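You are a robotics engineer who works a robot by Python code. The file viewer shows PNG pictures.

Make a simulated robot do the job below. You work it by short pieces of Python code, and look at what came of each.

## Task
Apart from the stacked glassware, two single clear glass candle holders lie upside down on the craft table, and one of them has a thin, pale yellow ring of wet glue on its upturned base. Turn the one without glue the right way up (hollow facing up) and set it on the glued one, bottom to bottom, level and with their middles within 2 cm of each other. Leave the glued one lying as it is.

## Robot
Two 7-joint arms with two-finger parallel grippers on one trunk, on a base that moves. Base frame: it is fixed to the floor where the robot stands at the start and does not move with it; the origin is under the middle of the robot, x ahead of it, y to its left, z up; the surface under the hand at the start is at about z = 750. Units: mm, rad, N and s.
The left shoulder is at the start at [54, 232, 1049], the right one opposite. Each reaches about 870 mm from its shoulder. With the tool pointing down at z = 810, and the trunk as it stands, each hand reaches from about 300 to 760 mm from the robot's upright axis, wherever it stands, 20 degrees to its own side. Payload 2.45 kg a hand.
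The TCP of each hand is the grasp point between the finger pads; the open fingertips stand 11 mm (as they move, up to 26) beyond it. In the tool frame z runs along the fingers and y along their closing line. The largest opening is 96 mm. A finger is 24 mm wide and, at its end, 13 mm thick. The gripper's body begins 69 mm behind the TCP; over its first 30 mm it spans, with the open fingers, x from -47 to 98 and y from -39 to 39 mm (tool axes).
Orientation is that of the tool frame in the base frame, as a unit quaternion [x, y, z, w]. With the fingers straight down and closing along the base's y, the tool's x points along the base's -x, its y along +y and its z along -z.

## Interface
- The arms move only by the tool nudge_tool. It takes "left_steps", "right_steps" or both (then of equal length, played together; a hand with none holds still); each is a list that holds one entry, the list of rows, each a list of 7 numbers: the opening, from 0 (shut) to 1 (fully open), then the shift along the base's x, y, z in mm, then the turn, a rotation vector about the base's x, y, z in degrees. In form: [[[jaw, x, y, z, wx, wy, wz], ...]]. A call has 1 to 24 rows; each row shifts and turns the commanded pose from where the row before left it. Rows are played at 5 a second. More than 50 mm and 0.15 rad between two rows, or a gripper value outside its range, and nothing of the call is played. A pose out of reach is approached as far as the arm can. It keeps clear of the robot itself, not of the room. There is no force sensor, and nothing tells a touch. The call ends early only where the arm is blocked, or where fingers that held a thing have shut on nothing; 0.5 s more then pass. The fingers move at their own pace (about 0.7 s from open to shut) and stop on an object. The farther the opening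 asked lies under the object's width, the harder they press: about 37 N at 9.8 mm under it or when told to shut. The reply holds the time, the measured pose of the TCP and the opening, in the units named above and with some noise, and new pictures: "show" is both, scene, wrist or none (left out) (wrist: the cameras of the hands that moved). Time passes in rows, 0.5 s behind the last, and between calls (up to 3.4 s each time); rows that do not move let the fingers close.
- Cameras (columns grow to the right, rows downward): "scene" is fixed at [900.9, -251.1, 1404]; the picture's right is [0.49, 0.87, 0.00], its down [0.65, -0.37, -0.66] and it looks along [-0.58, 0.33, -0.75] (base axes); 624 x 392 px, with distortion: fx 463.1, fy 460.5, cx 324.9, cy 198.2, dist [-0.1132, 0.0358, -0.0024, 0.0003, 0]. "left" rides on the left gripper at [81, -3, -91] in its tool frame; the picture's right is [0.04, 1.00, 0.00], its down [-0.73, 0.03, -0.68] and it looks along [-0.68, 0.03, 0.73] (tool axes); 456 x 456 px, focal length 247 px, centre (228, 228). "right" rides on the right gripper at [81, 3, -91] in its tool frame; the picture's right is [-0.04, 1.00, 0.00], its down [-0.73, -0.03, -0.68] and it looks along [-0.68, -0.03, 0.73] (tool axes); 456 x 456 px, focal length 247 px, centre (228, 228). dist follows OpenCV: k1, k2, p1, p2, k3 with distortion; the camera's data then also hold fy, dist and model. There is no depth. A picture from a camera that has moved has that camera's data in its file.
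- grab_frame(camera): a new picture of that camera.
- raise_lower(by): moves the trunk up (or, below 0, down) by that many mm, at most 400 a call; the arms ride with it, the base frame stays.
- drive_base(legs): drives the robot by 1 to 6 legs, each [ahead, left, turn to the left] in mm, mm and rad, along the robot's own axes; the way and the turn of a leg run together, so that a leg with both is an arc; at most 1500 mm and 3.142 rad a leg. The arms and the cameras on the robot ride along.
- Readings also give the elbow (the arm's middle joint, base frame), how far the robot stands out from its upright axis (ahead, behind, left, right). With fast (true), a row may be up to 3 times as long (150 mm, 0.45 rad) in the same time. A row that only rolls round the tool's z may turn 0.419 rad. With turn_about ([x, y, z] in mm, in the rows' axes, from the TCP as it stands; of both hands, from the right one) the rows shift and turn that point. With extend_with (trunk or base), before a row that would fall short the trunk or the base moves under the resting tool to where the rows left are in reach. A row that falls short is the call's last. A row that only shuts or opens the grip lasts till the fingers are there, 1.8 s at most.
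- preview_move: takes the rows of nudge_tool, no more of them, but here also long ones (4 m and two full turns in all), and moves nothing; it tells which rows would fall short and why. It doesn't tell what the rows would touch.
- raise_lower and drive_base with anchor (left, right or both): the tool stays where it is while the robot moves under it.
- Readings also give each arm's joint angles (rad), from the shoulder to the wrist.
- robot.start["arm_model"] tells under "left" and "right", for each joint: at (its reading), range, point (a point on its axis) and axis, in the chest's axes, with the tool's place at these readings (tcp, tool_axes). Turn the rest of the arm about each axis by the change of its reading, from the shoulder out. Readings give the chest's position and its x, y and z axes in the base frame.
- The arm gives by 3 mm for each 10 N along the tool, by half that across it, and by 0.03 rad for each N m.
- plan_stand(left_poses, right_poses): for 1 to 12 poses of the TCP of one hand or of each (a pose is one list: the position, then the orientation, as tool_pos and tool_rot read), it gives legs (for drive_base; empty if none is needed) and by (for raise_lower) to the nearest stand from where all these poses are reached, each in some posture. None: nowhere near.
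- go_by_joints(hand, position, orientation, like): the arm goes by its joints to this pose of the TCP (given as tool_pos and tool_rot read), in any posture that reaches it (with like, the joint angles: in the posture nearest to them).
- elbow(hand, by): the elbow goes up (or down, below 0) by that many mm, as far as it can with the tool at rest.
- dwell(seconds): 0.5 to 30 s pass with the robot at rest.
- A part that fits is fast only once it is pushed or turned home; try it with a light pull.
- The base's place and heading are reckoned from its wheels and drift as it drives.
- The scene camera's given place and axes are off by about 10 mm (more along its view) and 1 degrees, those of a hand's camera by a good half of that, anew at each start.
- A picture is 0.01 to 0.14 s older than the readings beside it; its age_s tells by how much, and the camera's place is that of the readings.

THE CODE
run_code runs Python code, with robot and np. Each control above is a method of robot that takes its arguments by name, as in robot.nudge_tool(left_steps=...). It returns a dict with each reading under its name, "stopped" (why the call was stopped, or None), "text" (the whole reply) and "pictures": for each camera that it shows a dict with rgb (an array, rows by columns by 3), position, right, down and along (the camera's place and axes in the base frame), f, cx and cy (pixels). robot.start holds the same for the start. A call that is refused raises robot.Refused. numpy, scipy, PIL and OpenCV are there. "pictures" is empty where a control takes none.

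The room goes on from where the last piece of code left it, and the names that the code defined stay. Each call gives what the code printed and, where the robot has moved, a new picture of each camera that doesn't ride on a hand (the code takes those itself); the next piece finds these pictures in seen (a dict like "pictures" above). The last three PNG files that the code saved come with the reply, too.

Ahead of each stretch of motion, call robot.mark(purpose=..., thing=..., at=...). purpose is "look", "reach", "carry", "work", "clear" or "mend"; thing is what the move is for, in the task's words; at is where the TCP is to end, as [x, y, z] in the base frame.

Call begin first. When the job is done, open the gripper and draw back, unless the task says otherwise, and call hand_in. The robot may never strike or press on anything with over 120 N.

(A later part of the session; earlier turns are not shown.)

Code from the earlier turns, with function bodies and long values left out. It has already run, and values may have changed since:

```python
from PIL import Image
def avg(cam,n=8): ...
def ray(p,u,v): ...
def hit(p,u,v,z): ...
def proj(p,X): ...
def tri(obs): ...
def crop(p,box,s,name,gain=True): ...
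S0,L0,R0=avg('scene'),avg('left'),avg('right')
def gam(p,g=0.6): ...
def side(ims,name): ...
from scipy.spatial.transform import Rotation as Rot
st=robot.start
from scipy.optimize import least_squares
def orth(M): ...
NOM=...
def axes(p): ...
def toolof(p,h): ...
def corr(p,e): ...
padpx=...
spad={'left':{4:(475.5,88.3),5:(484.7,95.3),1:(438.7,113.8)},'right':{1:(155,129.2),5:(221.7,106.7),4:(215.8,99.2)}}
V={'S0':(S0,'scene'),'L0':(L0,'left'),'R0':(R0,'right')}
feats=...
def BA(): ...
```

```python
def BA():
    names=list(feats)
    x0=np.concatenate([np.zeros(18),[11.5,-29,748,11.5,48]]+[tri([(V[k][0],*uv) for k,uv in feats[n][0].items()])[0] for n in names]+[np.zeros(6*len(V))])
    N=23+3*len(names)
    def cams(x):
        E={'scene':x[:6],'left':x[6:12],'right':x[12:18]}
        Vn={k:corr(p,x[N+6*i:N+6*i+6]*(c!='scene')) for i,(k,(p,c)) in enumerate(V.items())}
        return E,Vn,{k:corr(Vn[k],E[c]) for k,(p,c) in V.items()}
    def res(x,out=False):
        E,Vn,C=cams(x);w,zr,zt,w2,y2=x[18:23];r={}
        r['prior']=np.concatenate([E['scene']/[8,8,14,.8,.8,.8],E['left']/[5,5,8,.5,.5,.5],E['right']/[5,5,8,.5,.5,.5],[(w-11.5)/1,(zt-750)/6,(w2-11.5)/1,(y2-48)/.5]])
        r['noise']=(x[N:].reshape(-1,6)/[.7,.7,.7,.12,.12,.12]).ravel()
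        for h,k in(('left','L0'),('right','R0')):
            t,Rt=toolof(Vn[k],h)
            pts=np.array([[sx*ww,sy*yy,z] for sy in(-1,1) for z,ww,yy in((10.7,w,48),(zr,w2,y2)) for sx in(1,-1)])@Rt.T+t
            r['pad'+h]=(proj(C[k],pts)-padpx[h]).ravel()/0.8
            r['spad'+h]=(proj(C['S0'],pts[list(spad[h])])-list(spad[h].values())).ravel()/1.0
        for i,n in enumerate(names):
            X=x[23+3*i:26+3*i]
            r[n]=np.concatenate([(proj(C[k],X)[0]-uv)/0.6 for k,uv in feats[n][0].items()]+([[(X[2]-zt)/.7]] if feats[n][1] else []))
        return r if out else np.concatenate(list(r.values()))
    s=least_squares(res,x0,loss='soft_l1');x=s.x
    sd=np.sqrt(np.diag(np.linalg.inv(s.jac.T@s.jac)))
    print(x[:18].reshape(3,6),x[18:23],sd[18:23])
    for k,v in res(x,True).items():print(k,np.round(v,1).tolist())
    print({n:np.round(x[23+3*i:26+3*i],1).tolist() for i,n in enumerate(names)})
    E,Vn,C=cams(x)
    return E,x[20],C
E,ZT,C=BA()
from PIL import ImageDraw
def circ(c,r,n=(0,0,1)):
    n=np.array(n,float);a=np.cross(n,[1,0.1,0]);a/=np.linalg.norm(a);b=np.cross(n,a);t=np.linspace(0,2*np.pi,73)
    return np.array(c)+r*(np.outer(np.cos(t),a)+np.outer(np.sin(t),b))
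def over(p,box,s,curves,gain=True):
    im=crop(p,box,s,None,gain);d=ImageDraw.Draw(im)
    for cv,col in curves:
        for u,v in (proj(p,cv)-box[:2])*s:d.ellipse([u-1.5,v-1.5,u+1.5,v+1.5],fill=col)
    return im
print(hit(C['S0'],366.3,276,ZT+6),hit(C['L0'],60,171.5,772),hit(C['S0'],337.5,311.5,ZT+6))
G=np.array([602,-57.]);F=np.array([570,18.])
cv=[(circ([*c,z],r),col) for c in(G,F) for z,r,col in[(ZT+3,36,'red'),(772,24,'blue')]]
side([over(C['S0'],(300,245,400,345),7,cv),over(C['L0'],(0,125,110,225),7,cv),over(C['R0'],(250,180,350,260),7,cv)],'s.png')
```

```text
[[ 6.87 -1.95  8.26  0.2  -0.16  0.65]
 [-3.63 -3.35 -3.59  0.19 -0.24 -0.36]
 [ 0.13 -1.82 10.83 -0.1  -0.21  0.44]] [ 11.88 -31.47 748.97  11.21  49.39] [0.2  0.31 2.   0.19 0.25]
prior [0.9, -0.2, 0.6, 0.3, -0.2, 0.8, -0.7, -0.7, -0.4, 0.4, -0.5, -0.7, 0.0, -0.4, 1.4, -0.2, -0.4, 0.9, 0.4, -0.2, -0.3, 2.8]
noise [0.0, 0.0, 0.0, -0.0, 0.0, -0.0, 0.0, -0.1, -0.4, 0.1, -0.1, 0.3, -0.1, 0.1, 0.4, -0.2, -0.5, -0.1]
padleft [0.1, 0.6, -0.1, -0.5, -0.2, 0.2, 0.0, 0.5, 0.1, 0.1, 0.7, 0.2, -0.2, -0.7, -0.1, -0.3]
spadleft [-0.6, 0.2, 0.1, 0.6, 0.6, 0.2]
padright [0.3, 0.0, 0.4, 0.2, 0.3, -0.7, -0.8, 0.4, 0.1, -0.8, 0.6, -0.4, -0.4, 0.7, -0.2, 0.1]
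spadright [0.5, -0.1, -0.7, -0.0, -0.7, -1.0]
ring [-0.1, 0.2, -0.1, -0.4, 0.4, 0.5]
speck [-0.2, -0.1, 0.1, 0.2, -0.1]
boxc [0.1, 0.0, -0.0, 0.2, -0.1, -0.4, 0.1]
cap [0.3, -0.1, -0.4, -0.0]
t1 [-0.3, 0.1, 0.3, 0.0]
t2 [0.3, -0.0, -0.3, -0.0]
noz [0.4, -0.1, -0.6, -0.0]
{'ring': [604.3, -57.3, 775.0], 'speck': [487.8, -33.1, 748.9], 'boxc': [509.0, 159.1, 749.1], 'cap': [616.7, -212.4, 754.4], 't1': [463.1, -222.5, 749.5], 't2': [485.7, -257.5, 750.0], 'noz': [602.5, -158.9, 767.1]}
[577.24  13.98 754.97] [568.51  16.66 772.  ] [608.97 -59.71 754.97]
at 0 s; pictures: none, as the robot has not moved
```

View /workdir/runs/start0/s.png

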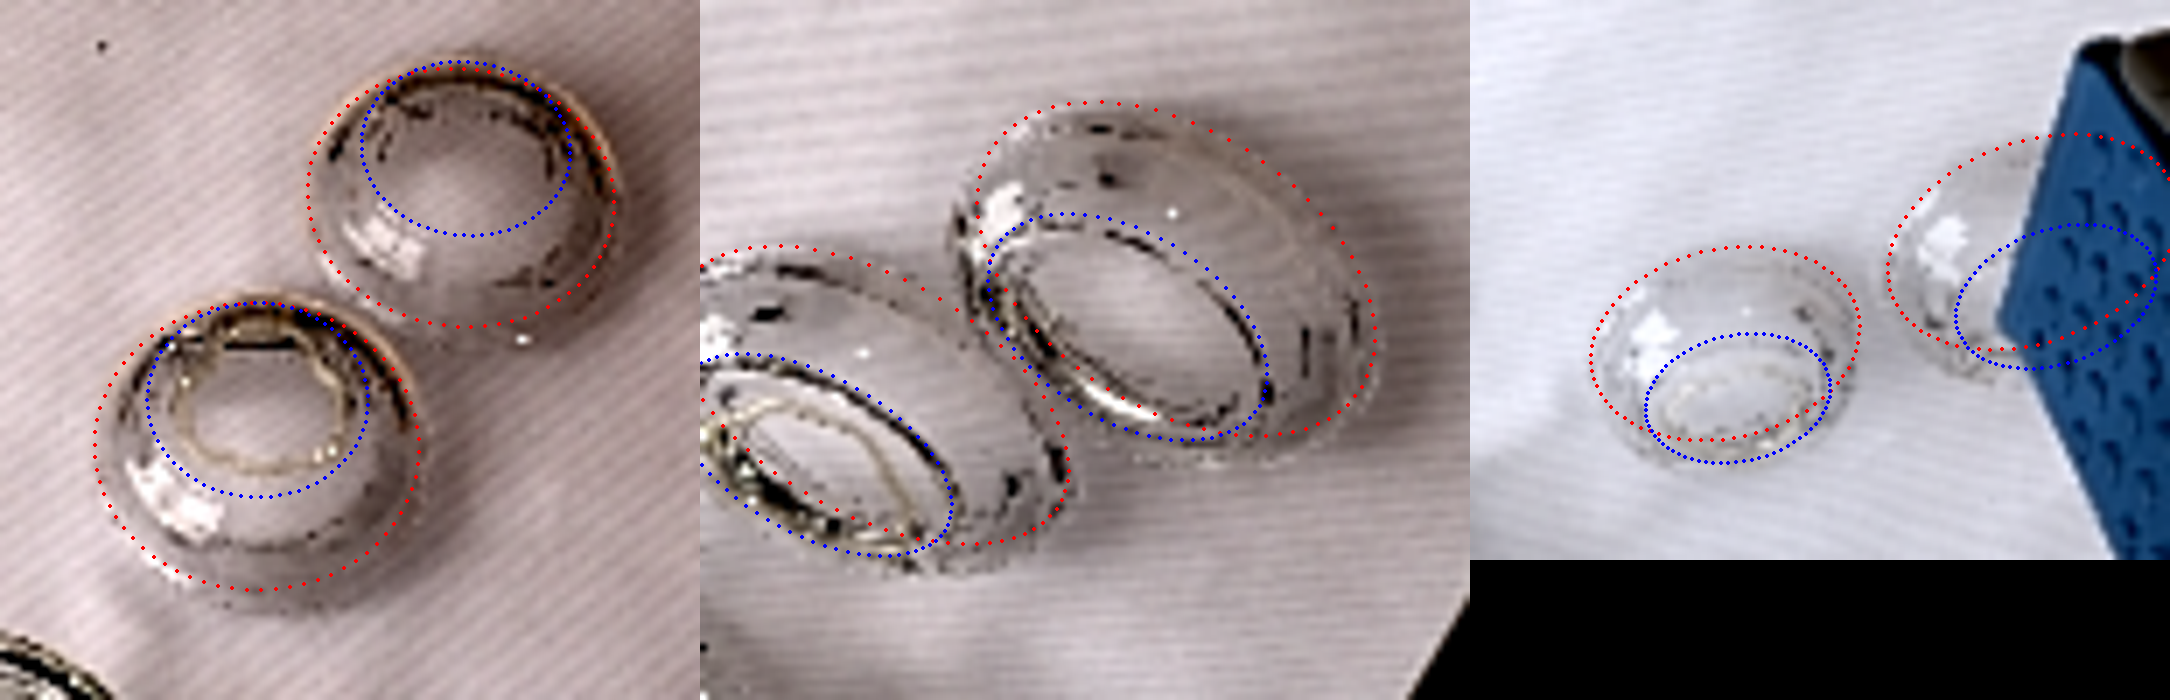

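```python
AM=robot.start['arm_model']
last=dict(robot.start)
def fk(h,q,rd=None,dz=0):
    rd=rd or last;m=AM[h];Rc=np.array(rd['chest axes']).T;pc=np.array(rd['chest position'])+[0,0,dz]
    Rm=np.eye(3);t=np.zeros(3);pts=[]
    for i in range(7):
        p=np.array(m['point'][i]);pts.append(Rm@p+t)
        Ri=Rot.from_rotvec(np.array(m['axis'][i])*(q[i]-m['at'][i])).as_matrix()
        t=t+Rm@(p-Ri@p);Rm=Rm@Ri
    return Rc@(Rm@m['tcp']+t)+pc,Rc@Rm@np.array(m['tool_axes']).T,np.array(pts)@Rc.T+pc
print(fk('left',last['left_joint angles']))
def ik(h,p,Rt,q0,dz=0):
    lo,hi=np.array(AM[h]['range']).T;q0=np.clip(q0,lo+1e-3,hi-1e-3)
    def f(q):
        a,b,_=fk(h,q,dz=dz);return np.r_[a-p,300*Rot.from_matrix(b@Rt.T).as_rotvec(),(q-q0)*1.0]
    s=least_squares(f,q0,bounds=(lo,hi));return s.x,np.linalg.norm(s.fun[:6])
bx=np.array([0.991,-0.135,0]);by=np.array([0.135,0.991,0]);b0=np.array([509,159,750.])
def dbox(X):
    X=np.atleast_2d(X)-b0;L=np.stack([X@bx,X@by,X[:,2]],1)
    return np.linalg.norm(L-np.clip(L,0,[182,243,222]),axis=1).min()
D=Rot.from_quat([0,1,0,0]);rz=lambda a:Rot.from_euler('z',a,degrees=True);rx=lambda a:Rot.from_euler('x',a,degrees=True)
def chain(h,poses,dz=0):
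    q=np.array(last[h+'_joint angles']);p0,R0_,_=fk(h,q,dz=dz);R0_=Rot.from_matrix(R0_)
    for p,Rr in poses:
        p=np.array(p,float);dv=(Rr*R0_.inv()).as_rotvec();md=1e9;me=0
        for s in np.linspace(0,1,7)[1:]:
            q,e=ik(h,p0+(p-p0)*s,(Rot.from_rotvec(dv*s)*R0_).as_matrix(),q,dz);pts=fk(h,q,dz=dz)[2]
            md=min(md,dbox(np.linspace(pts[3],pts[5],20)));me=max(me,e)
        print(h,p,q,'err',round(me,1),'elbow',pts[3].round(),'wrist',pts[5].round(),'box',round(md));p0,R0_=p,Rr
for dz in(0,100):
    print(dz)
    chain('left',[([500,70,980],rz(-20)*D),([573,16,850],rz(-45)*D),([573,16,770],rz(-45)*D),([540,0,860],rz(-45)*D),([420,0,1000],rx(-90)*rz(-45)*D)],dz)
    chain('right',[([420,-80,1000],rx(90)*rz(-45)*D),([420,0,1000],rx(90)*rz(-45)*D),([605,-58,860],rz(-45)*D),([605,-58,795],rz(-45)*D)],dz)
```

```text
(array([474.83, 238.09, 974.28]), array([[-1., -0.,  0.],
       [-0.,  1.,  0.],
       [-0.,  0., -1.]]), array([[  53.91,  160.2 , 1049.42],
       [  53.91,  231.2 , 1049.4 ],
       [ 122.57,  307.73, 1043.6 ],
       [ 303.63,  468.43, 1043.27],
       [ 375.72,  405.79, 1088.85],
       [ 474.44,  237.88, 1180.93],
       [ 474.52,  237.98, 1125.92]]))
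0
left [500.  70. 980.] [ 1.73  0.39 -1.16  1.65  1.6  -1.98  0.91] err 0.0 elbow [ 382.  337. 1059.] wrist [ 500.   70. 1187.] box 163
left [573.  16. 850.] [ 1.6   0.21 -1.33  1.3   1.38 -1.74  0.27] err 0.0 elbow [ 393.  274. 1009.] wrist [ 573.   16. 1057.] box 67
left [573.  16. 770.] [ 1.48  0.21 -1.39  1.28  1.3  -1.62  0.25] err 0.0 elbow [386. 274. 970.] wrist [573.  16. 977.] box 32
left [540.   0. 860.] [ 1.59  0.22 -1.32  1.43  1.4  -1.77  0.39] err 0.0 elbow [ 393.  276. 1009.] wrist [ 540.   -0. 1067.] box 36
left [ 420.    0. 1000.] [ 0.78  0.59 -0.54  2.14  1.89 -0.85  0.12] err 0.0 elbow [246. 408. 825.] wrist [ 420.  207. 1000.] box 87
right [ 420.  -80. 1000.] [ 0.82  0.92 -0.59  2.13  2.35 -0.78  1.36] err 0.0 elbow [ 208. -497.  889.] wrist [ 420. -287. 1000.] box 450
right [ 420.    0. 1000.] [ 0.98  0.77 -0.81  2.14  2.12 -0.62  1.54] err 0.0 elbow [ 259. -456.  884.] wrist [ 420. -207. 1000.] box 377
right [605. -58. 860.] [ 1.72  0.27 -1.49  1.2   1.53 -1.64  1.72] err 0.0 elbow [ 393. -295. 1047.] wrist [ 605.  -58. 1067.] box 223
right [605. -58. 795.] [ 1.63  0.26 -1.54  1.19  1.47 -1.54  1.72] err 0.0 elbow [ 391. -294. 1015.] wrist [ 605.  -58. 1002.] box 204
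100
left [500.  70. 980.] [ 1.56  0.44 -1.24  1.73  1.45 -1.85  0.9 ] err 0.0 elbow [ 374.  350. 1103.] wrist [ 500.   70. 1187.] box 190
left [573.  16. 850.] [ 1.45  0.21 -1.4   1.26  1.28 -1.59  0.24] err 0.0 elbow [ 384.  272. 1060.] wrist [ 573.   16. 1057.] box 92
left [573.  16. 770.] [ 1.35  0.17 -1.46  1.14  1.21 -1.46  0.19] err 0.0 elbow [ 373.  259. 1024.] wrist [573.  16. 977.] box 49
left [540.   0. 860.] [ 1.45  0.22 -1.4   1.4   1.28 -1.62  0.36] err 0.0 elbow [ 383.  277. 1058.] wrist [ 540.   -0. 1067.] box 57
left [ 420.    0. 1000.] [ 0.62  0.62 -0.63  2.05  2.   -0.81 -0.24] err 0.0 elbow [202. 416. 900.] wrist [ 420.  207. 1000.] box 94
right [ 420.  -80. 1000.] [ 0.62  0.88 -0.64  2.04  2.37 -0.82  1.07] err 0.0 elbow [ 178. -488.  952.] wrist [ 420. -287. 1000.] box 455
right [ 420.    0. 1000.] [ 0.76  0.73 -0.83  2.05  2.17 -0.66  1.21] err 0.0 elbow [ 221. -447.  937.] wrist [ 420. -207. 1000.] box 377
right [605. -58. 860.] [ 1.55  0.25 -1.51  1.17  1.4  -1.51  1.7 ] err 0.0 elbow [ 388. -290. 1089.] wrist [ 605.  -58. 1067.] box 223
right [605. -58. 795.] [ 1.46  0.22 -1.55  1.08  1.35 -1.41  1.66] err 0.0 elbow [ 383. -279. 1058.] wrist [ 605.  -58. 1002.] box 204
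at 0 s; pictures: none, as the robot has not moved
```

```python
def trial(h,p,Rr,dz,bs=(0,0)):
    off=np.array([*bs,0.]);q=np.array(last[h+'_joint angles']);p0,Ra,_=fk(h,q,dz=dz);Ra=Rot.from_matrix(Ra);p=np.array(p,float)-off
    dv=(Rr*Ra.inv()).as_rotvec()
    for s in np.linspace(0,1,6)[1:]:q,e=ik(h,p0+(p-p0)*s,(Rot.from_rotvec(dv*s)*Ra).as_matrix(),q,dz)
    pts=fk(h,q,dz=dz)[2]+off
    return f"e{e:.0f} q4 {q[3]:.2f} el{pts[3].round()} box {dbox(np.linspace(pts[3],pts[5],30)):.0f}"
for bs in[(0,0),(0,-100),(50,-150),(60,-200)]:
  for dz in(0,100,150,200):
    print(bs,dz,'| L pick',trial('left',[573,16,770],rz(-45)*D,dz,bs),'| R place',trial('right',[605,-58,790],rz(-45)*D,dz,bs)[:11],'|| L place',trial('left',[605,-58,790],rz(-45)*D,dz,bs),'| R pick',trial('right',[573,16,770],rz(-45)*D,dz,bs)[:11])
def rows(p0,Ra,way):
    out=[];p0=np.array(p0,float)
    for jaw,p,Rr in way:
        out.append([jaw,*(np.array(p)-p0),*np.degrees((Rr*Ra.inv()).as_rotvec())]);p0=np.array(p,float);Ra=Rr
    return [[[float(x) for x in r] for r in out]]
print(robot.preview_move(left_steps=rows(last['left_tool_pos'],D,[(1,[420,0,1000],rx(-90)*rz(-45)*D),(1,[605,-58,860],rz(-45)*D),(1,[605,-58,790],rz(-45)*D)]))['text'])
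print(robot.preview_move(right_steps=rows(last['right_tool_pos'],D,[(1,[573,16,860],rz(-45)*D),(1,[573,16,770],rz(-45)*D),(1,[550,16,850],rz(-45)*D),(1,[420,0,1000],rx(90)*rz(-45)*D)])))
```

```text
(0, 0) 0 | L pick e0 q4 1.28 el[386. 273. 967.] box 32 | R place e0 q4 1.19  || L place e0 q4 0.87 el[389. 176. 994.] box 80 | R pick e0 q4 1.19 
(0, 0) 100 | L pick e0 q4 1.14 el[ 373.  259. 1022.] box 49 | R place e0 q4 1.07  || L place e0 q4 0.70 el[ 374.  155. 1048.] box 112 | R pick e0 q4 1.05 
(0, 0) 150 | L pick e0 q4 1.03 el[ 364.  245. 1051.] box 63 | R place e0 q4 0.97  || L place e0 q4 0.50 el[ 360.  127. 1080.] box 139 | R pick e0 q4 0.93 
(0, 0) 200 | L pick e0 q4 0.87 el[ 354.  222. 1081.] box 80 | R place e0 q4 0.80  || L place e8 q4 0.19 el[ 336.   83. 1119.] box 174 | R pick e0 q4 0.74 
(0, -100) 0 | L pick e0 q4 1.44 el[364. 255. 964.] box 46 | R place e0 q4 0.92  || L place e0 q4 1.16 el[389. 175. 982.] box 79 | R pick e0 q4 0.82 
(0, -100) 100 | L pick e0 q4 1.32 el[ 354.  242. 1021.] box 59 | R place e0 q4 0.77  || L place e0 q4 1.05 el[ 378.  161. 1036.] box 103 | R pick e0 q4 0.59 
(0, -100) 150 | L pick e0 q4 1.22 el[ 349.  229. 1051.] box 71 | R place e0 q4 0.60  || L place e0 q4 0.93 el[ 371.  146. 1065.] box 123 | R pick e3 q4 0.32 
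(0, -100) 200 | L pick e0 q4 1.08 el[ 343.  210. 1080.] box 84 | R place e3 q4 0.19  || L place e0 q4 0.76 el[ 362.  122. 1096.] box 146 | R pick e18 q4 0.28
(50, -150) 0 | L pick e0 q4 1.71 el[379. 267. 958.] box 37 | R place e0 q4 1.06  || L place e0 q4 1.51 el[418. 198. 970.] box 51 | R pick e0 q4 0.90 
(50, -150) 100 | L pick e0 q4 1.60 el[ 370.  257. 1019.] box 50 | R place e0 q4 0.93  || L place e0 q4 1.41 el[ 407.  189. 1026.] box 76 | R pick e0 q4 0.71 
(50, -150) 150 | L pick e0 q4 1.51 el[ 366.  247. 1049.] box 61 | R place e0 q4 0.81  || L place e0 q4 1.32 el[ 401.  179. 1055.] box 95 | R pick e2 q4 0.53 
(50, -150) 200 | L pick e0 q4 1.39 el[ 363.  232. 1079.] box 75 | R place e0 q4 0.60  || L place e0 q4 1.21 el[ 395.  164. 1085.] box 117 | R pick e16 q4 0.47
(60, -200) 0 | L pick e0 q4 1.77 el[362. 254. 962.] box 47 | R place e0 q4 0.90  || L place e0 q4 1.61 el[408. 191. 968.] box 60 | R pick e9 q4 0.75 
(60, -200) 100 | L pick e0 q4 1.66 el[ 355.  243. 1024.] box 59 | R place e0 q4 0.75  || L place e0 q4 1.51 el[ 398.  182. 1027.] box 83 | R pick e20 q4 0.69
(60, -200) 150 | L pick e0 q4 1.57 el[ 353.  232. 1055.] box 70 | R place e0 q4 0.57  || L place e0 q4 1.43 el[ 394.  172. 1057.] box 101 | R pick e30 q4 0.64
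(60, -200) 200 | L pick e0 q4 1.45 el[ 352.  218. 1085.] box 82 | R place e8 q4 0.40  || L place e0 q4 1.32 el[ 390.  158. 1087.] box 121 | R pick e42 q4 0.58
every row is in reach
{'stopped': None, 'text': 'every row is in reach', 'every row is in reach': '', 'pictures': {}}
at 0 s; pictures: scene
```

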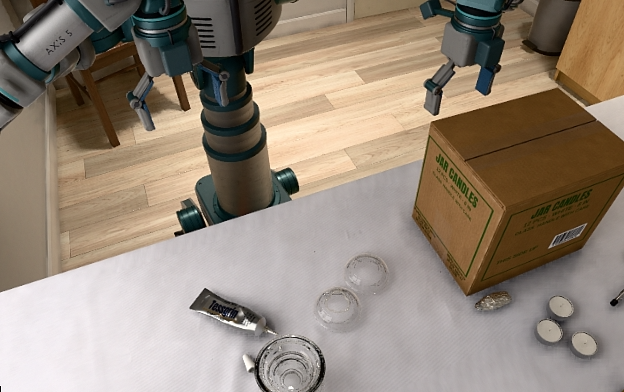

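```python
def show(r):
    global last
    last.update({k:v for k,v in r.items() if k not in('pictures','text')});print(r['text'])
def pose(h): return np.array(last[h+'_tool_pos']),Rot.from_quat(last[h+'_tool_rot'])
def path(p0,Ra,ctrl,Rb,n,jaw,rs=(0,1)):
    from math import comb
    cp=np.array([p0]+list(ctrl),float);m=len(cp)-1;dv=(Rb*Ra.inv()).as_rotvec();w=[]
    for t in np.linspace(0,1,n+1)[1:]:
        s=0.5*t+0.5*(3*t*t-2*t**3)
        p=sum(comb(m,i)*s**i*(1-s)**(m-i)*cp[i] for i in range(m+1))
        sr=np.clip((s-rs[0])/(rs[1]-rs[0]),0,1)
        w.append((jaw,p,Rot.from_rotvec(dv*sr)*Ra))
    return w
robot.mark(purpose='reach',thing='candle holder without glue',at=[573,16,835])
show(robot.raise_lower(by=90,anchor='right'))
RP=rz(-45)*D
p0,Ra=pose('right')
rr=rows(p0,Ra,path(p0,Ra,[[540,-5,960],[573,16,835]],RP,13,1))
print(robot.preview_move(right_steps=rr)['text'])
print(robot.preview_move(right_steps=rows(p0,Ra,[(1,[573,16,835],RP),(1,[573,16,768],RP)]))['text'])
print(robot.preview_move(left_steps=rows(*pose('left'),[(1,[420,0,1020],rx(-90)*RP),(1,[605,-58,860],RP),(1,[605,-58,785],RP)]))['text'])
```

```text
t: 2.1
left_tool_pos: [479.2, 240.2, 1060.3]
left_tool_rot: [0.001, 1.0, -0.001, -0.001]
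left_opening: 95.7
left_joint angles: [1.555, 0.805, -1.072, 1.798, 1.613, -2.011, 0.988]
left_elbow: [292.3, 458.2, 1136.0]
right_tool_pos: [350.1, -156.0, 1012.8]
right_tool_rot: [0.0, 1.0, -0.001, -0.002]
right_opening: 96.1
right_joint angles: [1.515, 0.78, -1.148, 2.285, 1.726, -1.881, 1.51]
right_elbow: [297.2, -453.6, 1121.2]
trunk travel left (down, up): [-309.0, 258.0]
robot x, y, heading: [0.4, 1.0, 0.002]
stands out: [532.0, 275.0, 541.0, 529.0]
chest position: [20.1, 0.3, 1139.9]
chest axes: [[0.9974, 0.0, -0.0726], [0.0, 1.0, -0.0003], [0.0726, 0.0003, 0.9974]]
every row is in reach
every row is in reach
every row is in reach
at 2 s; pictures: scene
```

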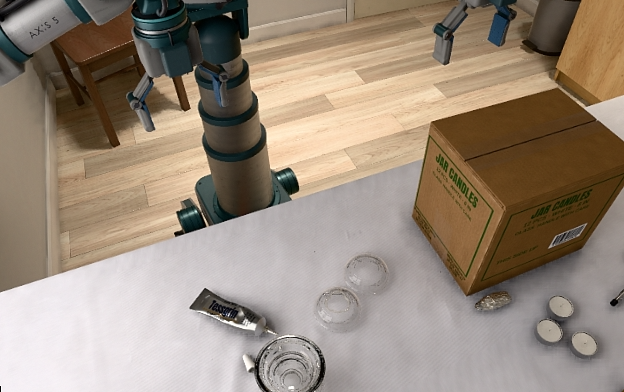

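```python
L1=avg('left',4)
show(robot.nudge_tool(right_steps=rr))
R1=avg('right',6);S1=avg('scene',4)
G=np.array([605,-58.]);F=np.array([573,16.])
cv=[(circ([*c,z],r),col) for c in(G,F) for z,r,col in[(757,37,'red'),(775,23,'blue')]]
crop(R1,(0,0,456,456),2,'r1.png',False)
over(corr(R1,E['right']),(130,110,340,320),5,cv).save('r1o.png')
```

```text
t: 5.1
left_tool_pos: [479.0, 240.9, 1060.5]
left_tool_rot: [0.001, 1.0, -0.001, 0.0]
left_opening: 95.7
left_joint angles: [1.557, 0.803, -1.07, 1.801, 1.614, -2.012, 0.993]
left_elbow: [292.3, 458.2, 1136.0]
right_tool_pos: [572.3, 17.6, 836.1]
right_tool_rot: [0.383, 0.924, 0.001, 0.002]
right_opening: 96.1
right_joint angles: [1.41, 0.096, -1.475, 1.103, 1.326, -1.527, 1.787]
right_elbow: [370.0, -235.0, 1063.5]
right joints allow a turn about the tool's z of: [1.222, -4.712]
trunk travel left (down, up): [-309.0, 258.0]
robot x, y, heading: [0.5, 1.0, 0.002]
stands out: [626.0, 275.0, 542.0, 304.0]
chest position: [20.3, 1.9, 1141.5]
chest axes: [[0.9973, -0.0001, -0.0735], [0.0, 1.0, -0.0017], [0.0735, 0.0017, 0.9973]]
at 5 s; pictures: scene, r1.png, r1o.png
```

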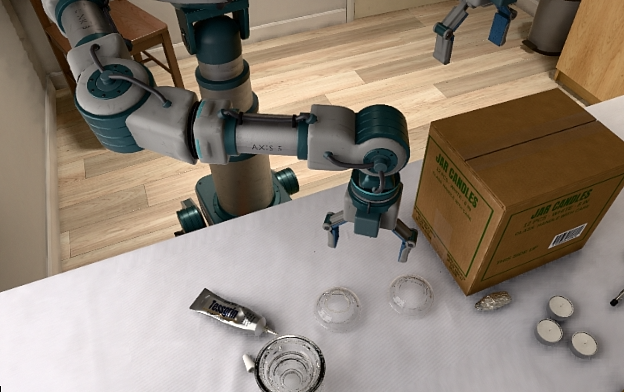

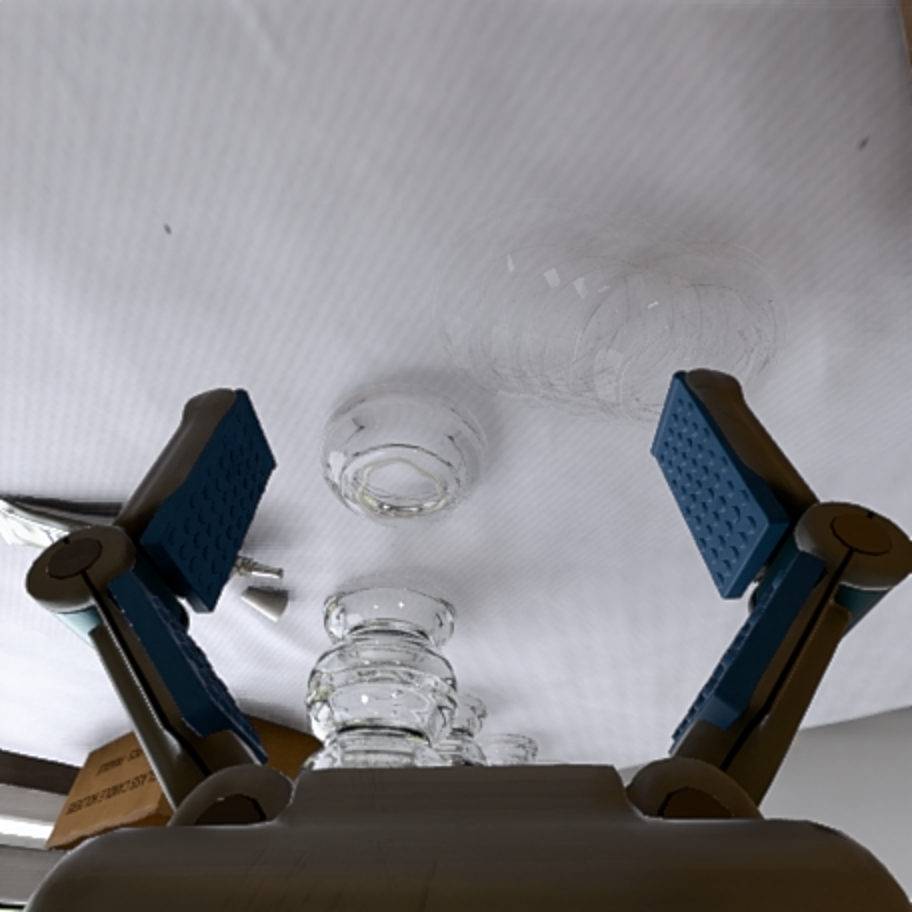

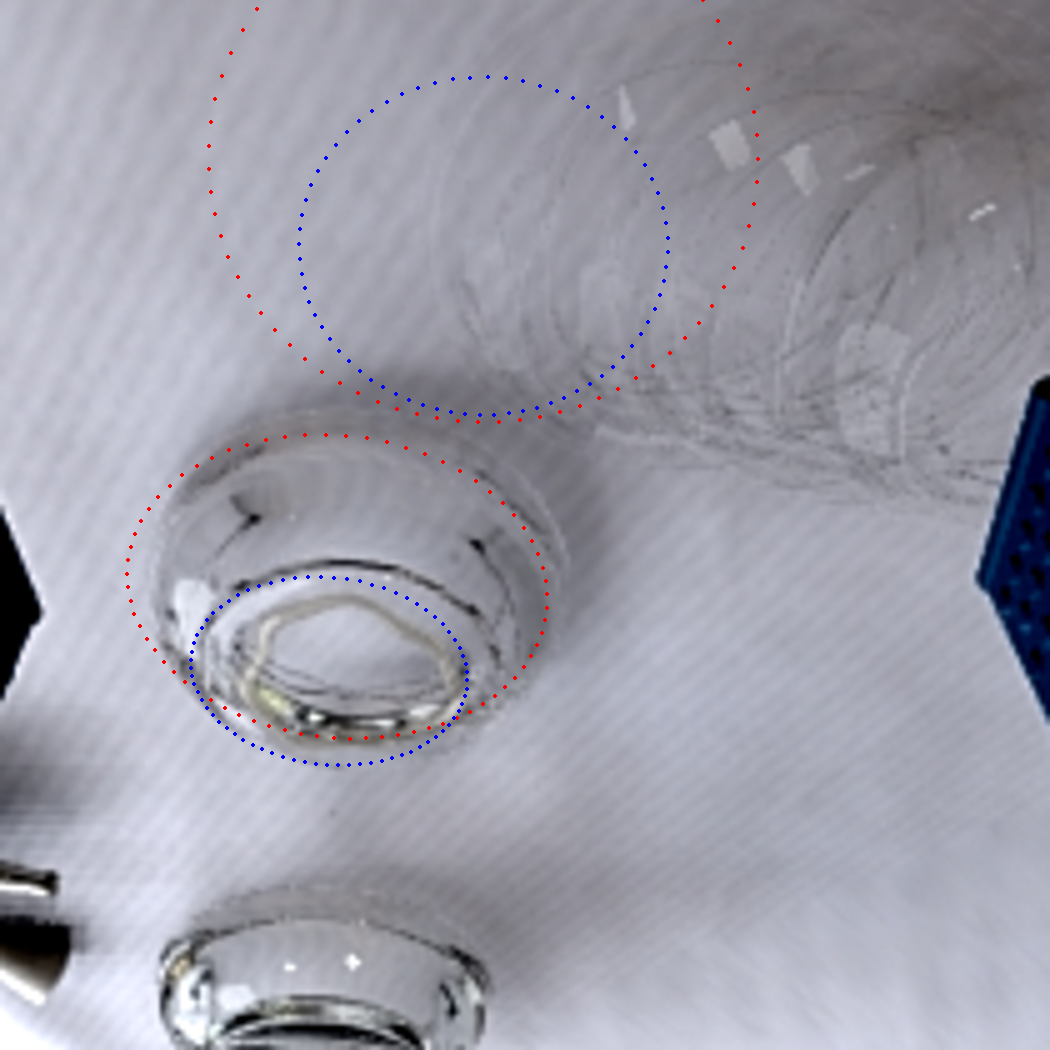

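```python
R1=avg('right',4);S1=avg('scene',4);L1=avg('left',4);R1b=avg('right',2)
print(np.abs(R1b['rgb']-R1['rgb']).mean(2)[100:220,280:410].mean(),np.abs(R1b['rgb']-R1['rgb']).mean(2)[180:270,150:260].mean())
print(robot.grab_frame(camera='scene')['text'])
crop(R1,(0,0,456,456),3,'r1.png',False)
crop(S1,(230,200,530,392),5,'s1.png',False)
crop(L1,(0,80,256,280),5,'l1.png',False)
```

```text
2.281394230769231 2.635951178451178
taken
at 5 s; pictures: r1.png, s1.png, l1.png
```

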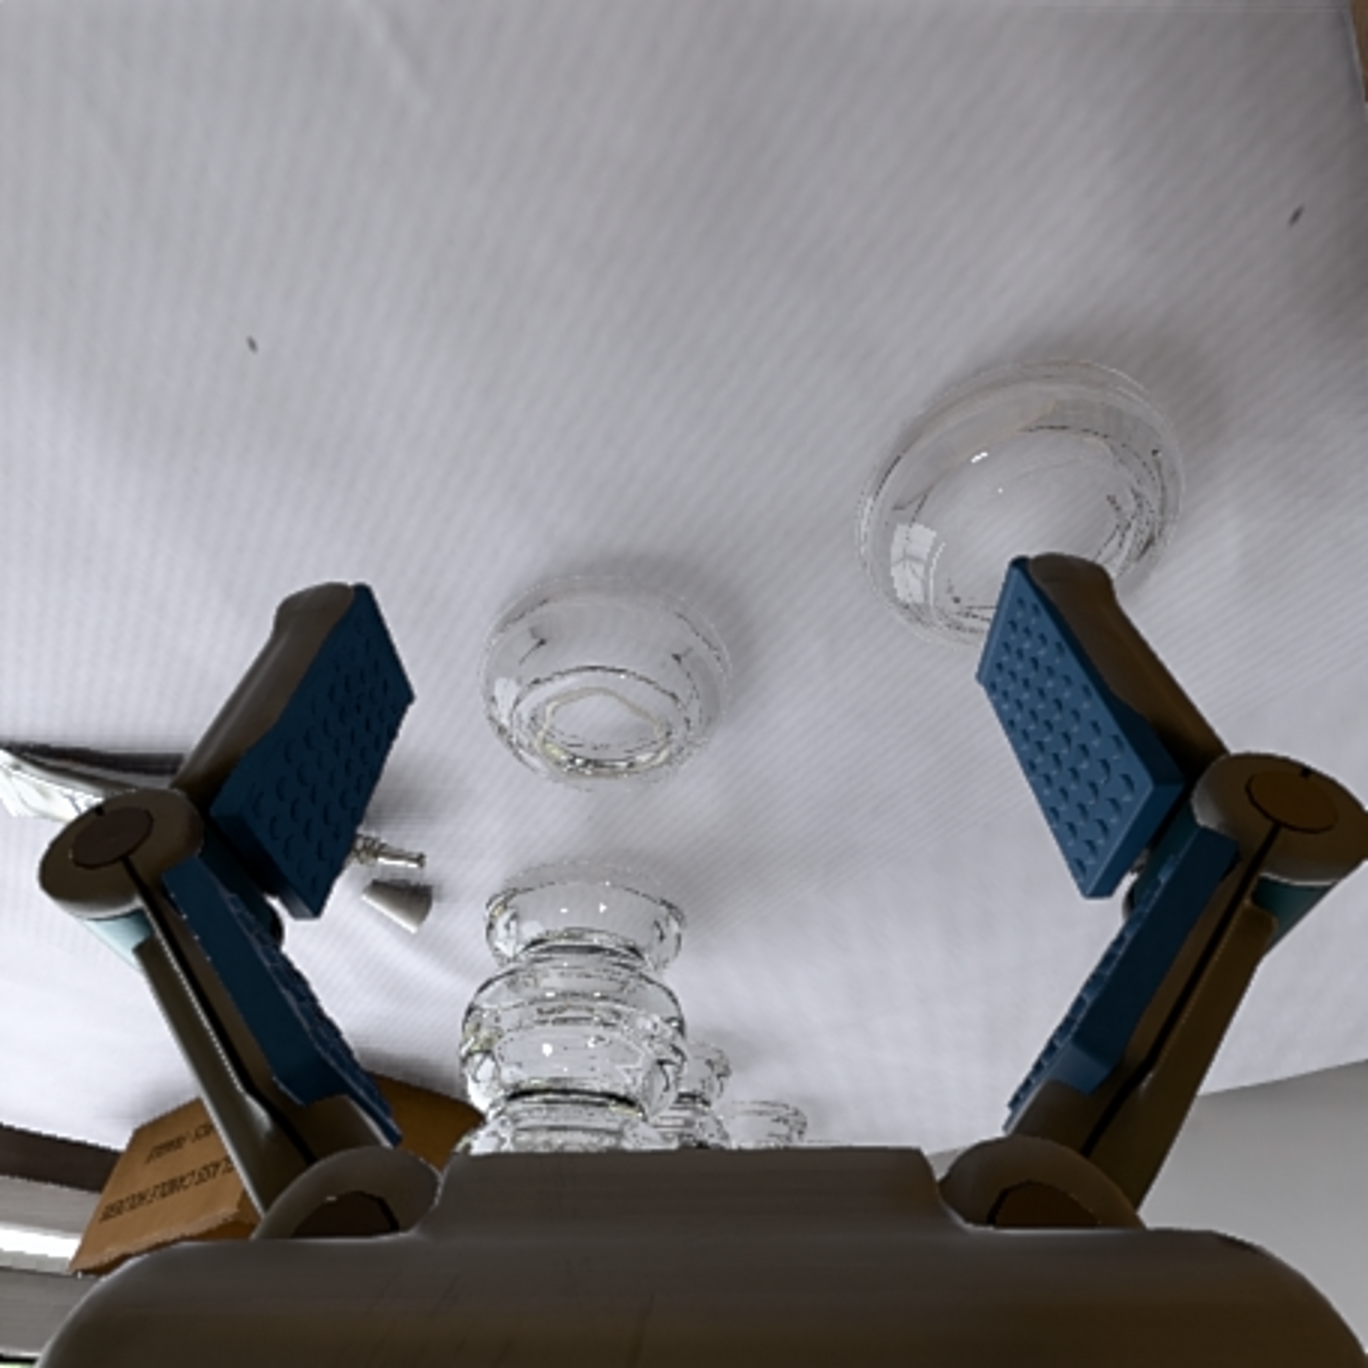

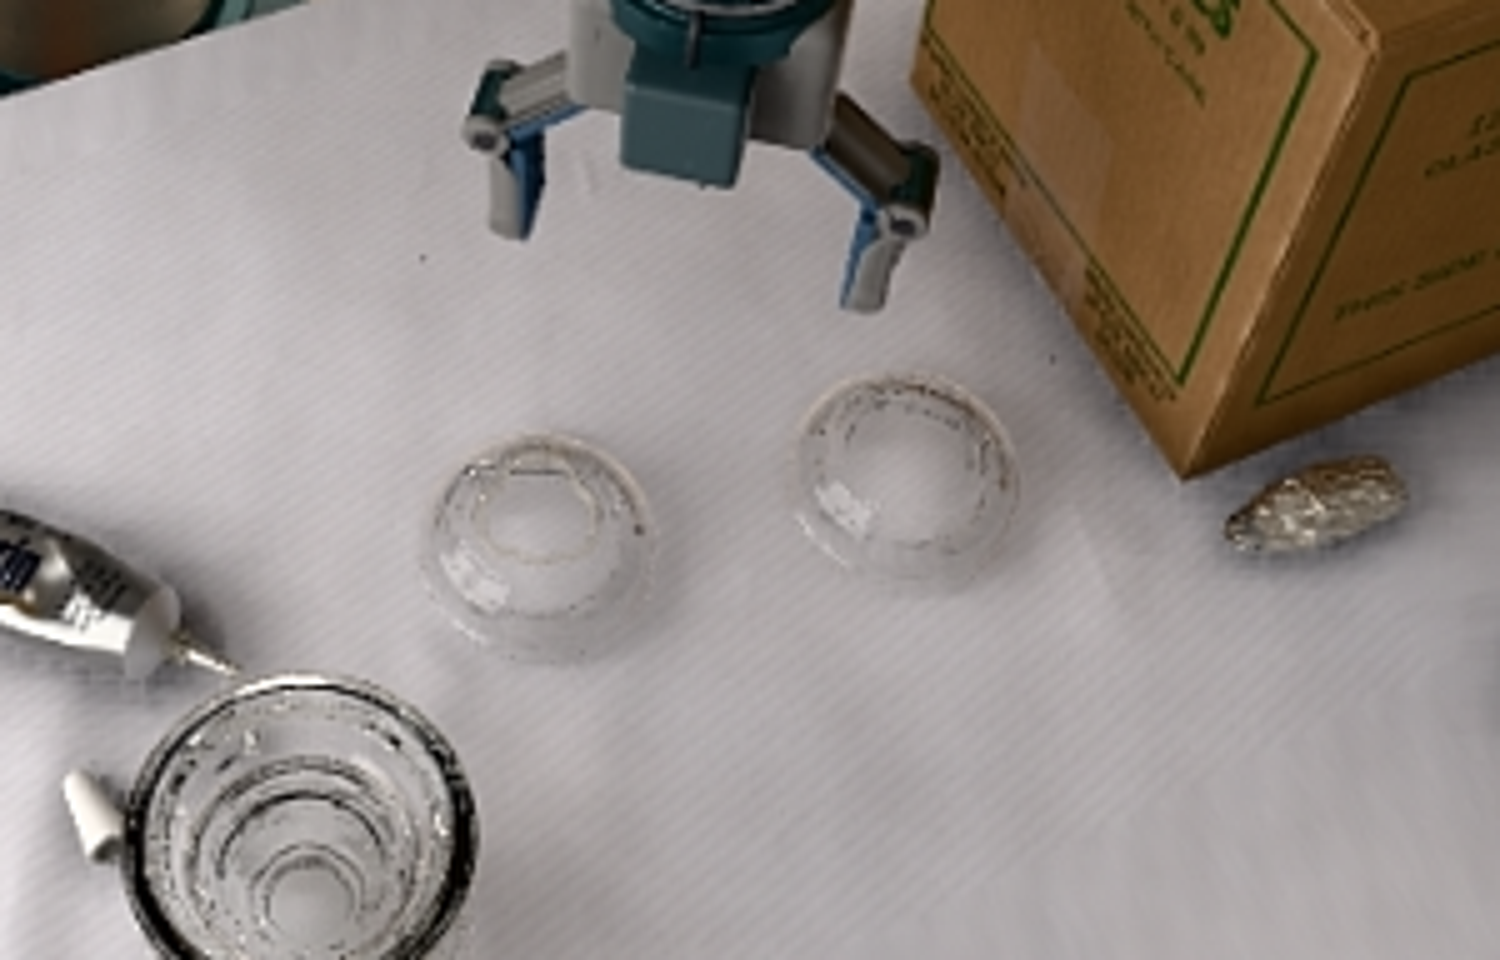

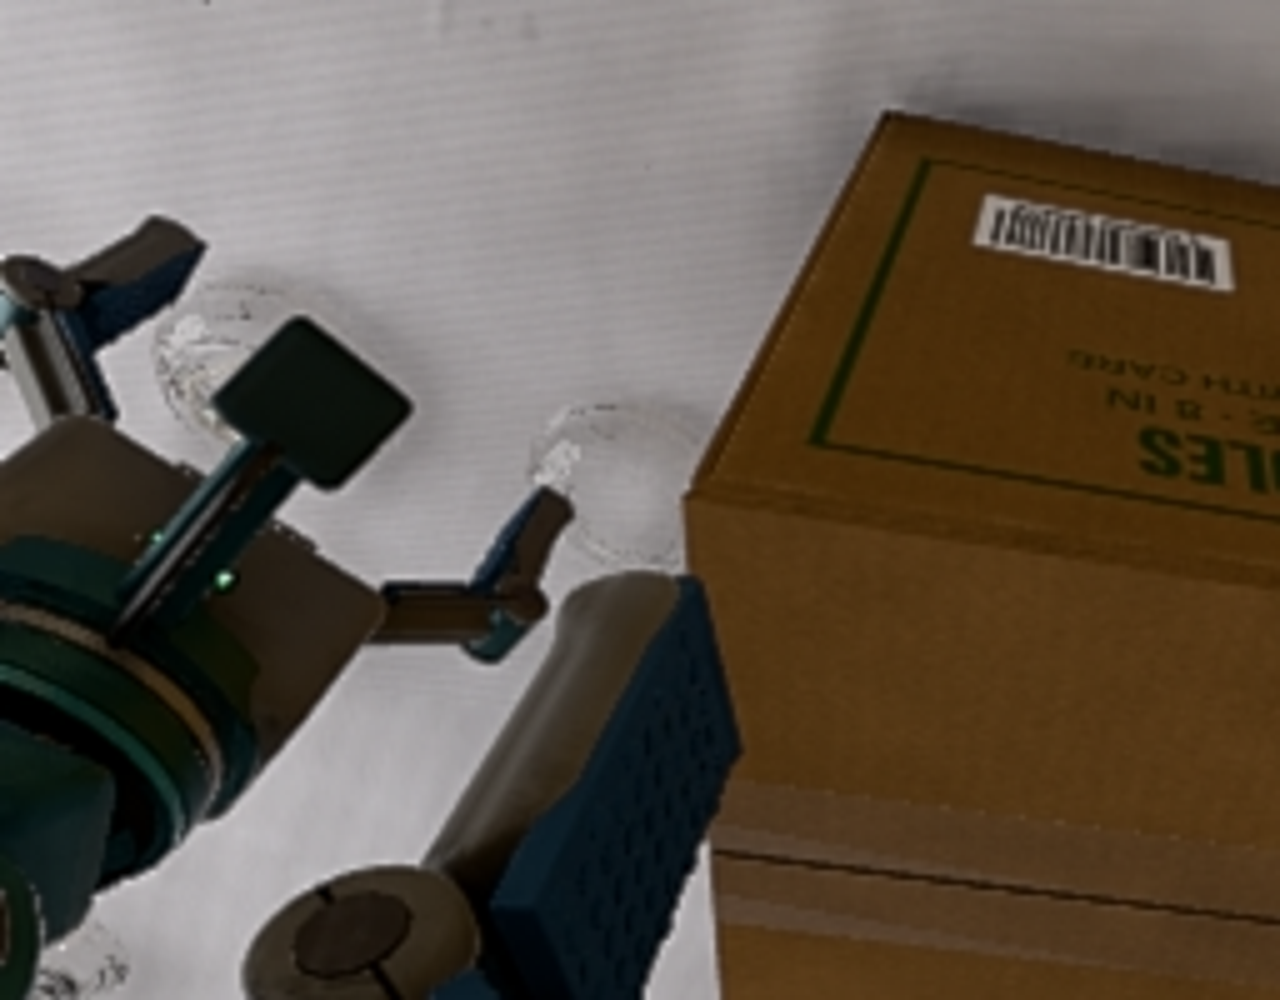

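```python
V.update({'R1':(R1,'right'),'L1':(L1,'left')})
feats['speck'][0]['R1']=(84,115);feats['speck2']=({'R1':(432.3,71.3),'S0':(440.6,271.6)},True)
feats['ring'][0]['R1']=(200.2,243.4);feats['noz'][0]['R1']=(141.7,286.7);feats['cap'][0]['R1']=(132.7,301.7);feats['boxc'][0]['L1']=(177.2,102.2)
feats['boxt']=({'L1':(137,179.4),'S0':(430,122)},False)
xpad=[('right','R1','S0',{1:(336,247.6),0:(339,237),5:(398,261.4)}),('right','R1','L1',{0:(41.4,129),4:(108.2,177.4)})]
for h,k in(('left','L0'),('right','R0')): xpad+=[(h,k,k,dict(enumerate(padpx[h]))),(h,k,'S0',spad[h])]
def BA():
    names=list(feats)
    x0=np.concatenate([np.zeros(18),[11.5,-29,748,11.5,48]]+[tri([(V[k][0],*uv) for k,uv in feats[n][0].items()])[0] for n in names]+[np.zeros(6*len(V))])
    N=23+3*len(names)
    def cams(x):
        E={'scene':x[:6],'left':x[6:12],'right':x[12:18]}
        Vn={k:corr(p,x[N+6*i:N+6*i+6]*(c!='scene')) for i,(k,(p,c)) in enumerate(V.items())}
        return E,Vn,{k:corr(Vn[k],E[c]) for k,(p,c) in V.items()}
    def res(x,out=False):
        E,Vn,C=cams(x);w,zr,zt,w2,y2=x[18:23];r={}
        r['prior']=np.concatenate([E['scene']/[8,8,14,.8,.8,.8],E['left']/[5,5,8,.5,.5,.5],E['right']/[5,5,8,.5,.5,.5],[(w-11.5)/1,(zt-750)/6,(w2-11.5)/1,(y2-48)/2]])
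        r['noise']=(x[N:].reshape(-1,6)/[.7,.7,.7,.12,.12,.12]).ravel()
        for h,k,kc,ob in xpad:
            t,Rt=toolof(Vn[k],h)
            pts=np.array([[sx*ww,sy*yy,z] for sy in(-1,1) for z,ww,yy in((10.7,w,48),(zr,w2,y2)) for sx in(1,-1)])@Rt.T+t
            r['pad'+k+kc]=(proj(C[kc],pts[list(ob)])-list(ob.values())).ravel()/0.8
        for i,n in enumerate(names):
            X=x[23+3*i:26+3*i]
            r[n]=np.concatenate([(proj(C[k],X)[0]-uv)/0.6 for k,uv in feats[n][0].items()]+([[(X[2]-zt)/.7]] if feats[n][1] else []))
        return r if out else np.concatenate(list(r.values()))
    s=least_squares(res,x0,loss='soft_l1',x_scale='jac',max_nfev=40);x=s.x
    sd=np.sqrt(np.diag(np.linalg.inv(s.jac.T@s.jac)))
    print(x[:18].reshape(3,6),x[18:23],sd[18:23])
    for k,v in res(x,True).items():print(k,np.round(v,1).tolist())
    print({n:np.round(x[23+3*i:26+3*i],1).tolist() for i,n in enumerate(names)})
    E,Vn,C=cams(x)
    return E,x[20],C
E,ZT,C=BA()
C['S1']=corr(S1,E['scene'])
print('box',hit(C['S1'],467,296.3,ZT))
crop(R1,(275,110,405,225),9,'r1.png');crop(gam(R1,1.5),(150,180,255,275),10,'r2.png')
crop(S1,(305,265,445,345),10,'s1.png')
```

```text
[[11.28 -5.29  5.87 -0.12 -0.41  0.47]
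 [-4.49 -3.75 -3.72  0.02  0.11 -0.4 ]
 [ 0.17 -2.18 10.64 -0.28 -0.24  0.41]] [ 11.9  -31.41 748.22  11.26  49.56] [0.19 0.29 1.31 0.19 0.24]
prior [1.4, -0.7, 0.4, -0.2, -0.5, 0.6, -0.9, -0.8, -0.5, 0.0, 0.2, -0.8, 0.0, -0.4, 1.3, -0.6, -0.5, 0.8, 0.4, -0.3, -0.2, 0.8]
noise [0.0, -0.0, -0.0, -0.0, -0.0, -0.0, 0.3, 0.1, -0.4, 0.2, -0.0, 0.4, 0.2, 0.2, 1.0, -0.4, -0.1, -0.4, -1.3, 0.1, -0.0, -0.0, -0.7, 0.1, 0.1, 0.0, 0.1, -0.2, 0.4, 0.0]
padR1S0 [-0.5, 0.2, 0.5, -1.5, -0.3, -0.3]
padR1L1 [0.1, 0.9, 0.0, -0.3]
padL0L0 [0.1, 0.5, -0.3, -0.5, -0.1, 0.2, -0.0, 0.6, -0.1, 0.3, 0.3, 0.2, 0.2, -0.7, -0.1, -0.5]
padL0S0 [-1.1, 0.2, -0.2, 0.8, 0.0, 0.2]
padR0R0 [0.5, 0.0, 0.6, 0.1, 0.3, -0.8, -0.8, 0.1, 0.1, -0.6, 0.4, -0.3, -0.2, 0.9, -0.2, 0.1]
padR0S0 [0.7, -0.2, -1.1, -0.0, -1.0, -1.4]
ring [0.1, 0.5, 0.1, -0.8, 0.9, -0.2, -0.1, 0.6]
speck [0.1, 0.1, -0.0, 0.6, -0.2, -0.1, -0.2]
boxc [0.2, -0.0, -0.4, 0.2, -0.2, -0.6, 0.5, 0.1, 0.2]
cap [-0.1, -0.2, -0.3, 0.7, 0.0, -0.4]
t1 [-0.2, 0.0, 0.2, 0.0]
t2 [0.4, -0.0, -0.4, -0.0]
noz [0.7, 0.3, -0.1, -0.0, -0.4, 0.0]
speck2 [0.0, -0.0, -0.0, 0.1, 0.0]
boxt [-0.3, -0.2, 0.8, 0.0]
{'ring': [606.2, -55.9, 773.7], 'speck': [489.9, -32.6, 748.0], 'boxc': [510.2, 159.9, 748.3], 'cap': [619.5, -212.2, 754.8], 't1': [465.1, -222.7, 748.3], 't2': [487.9, -257.8, 748.9], 'noz': [605.2, -158.1, 766.2], 'speck2': [631.7, 128.8, 748.2], 'boxt': [509.2, 159.4, 967.8]}
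box [690.73 136.01 748.22]
at 5 s; pictures: r1.png, r2.png, s1.png
```

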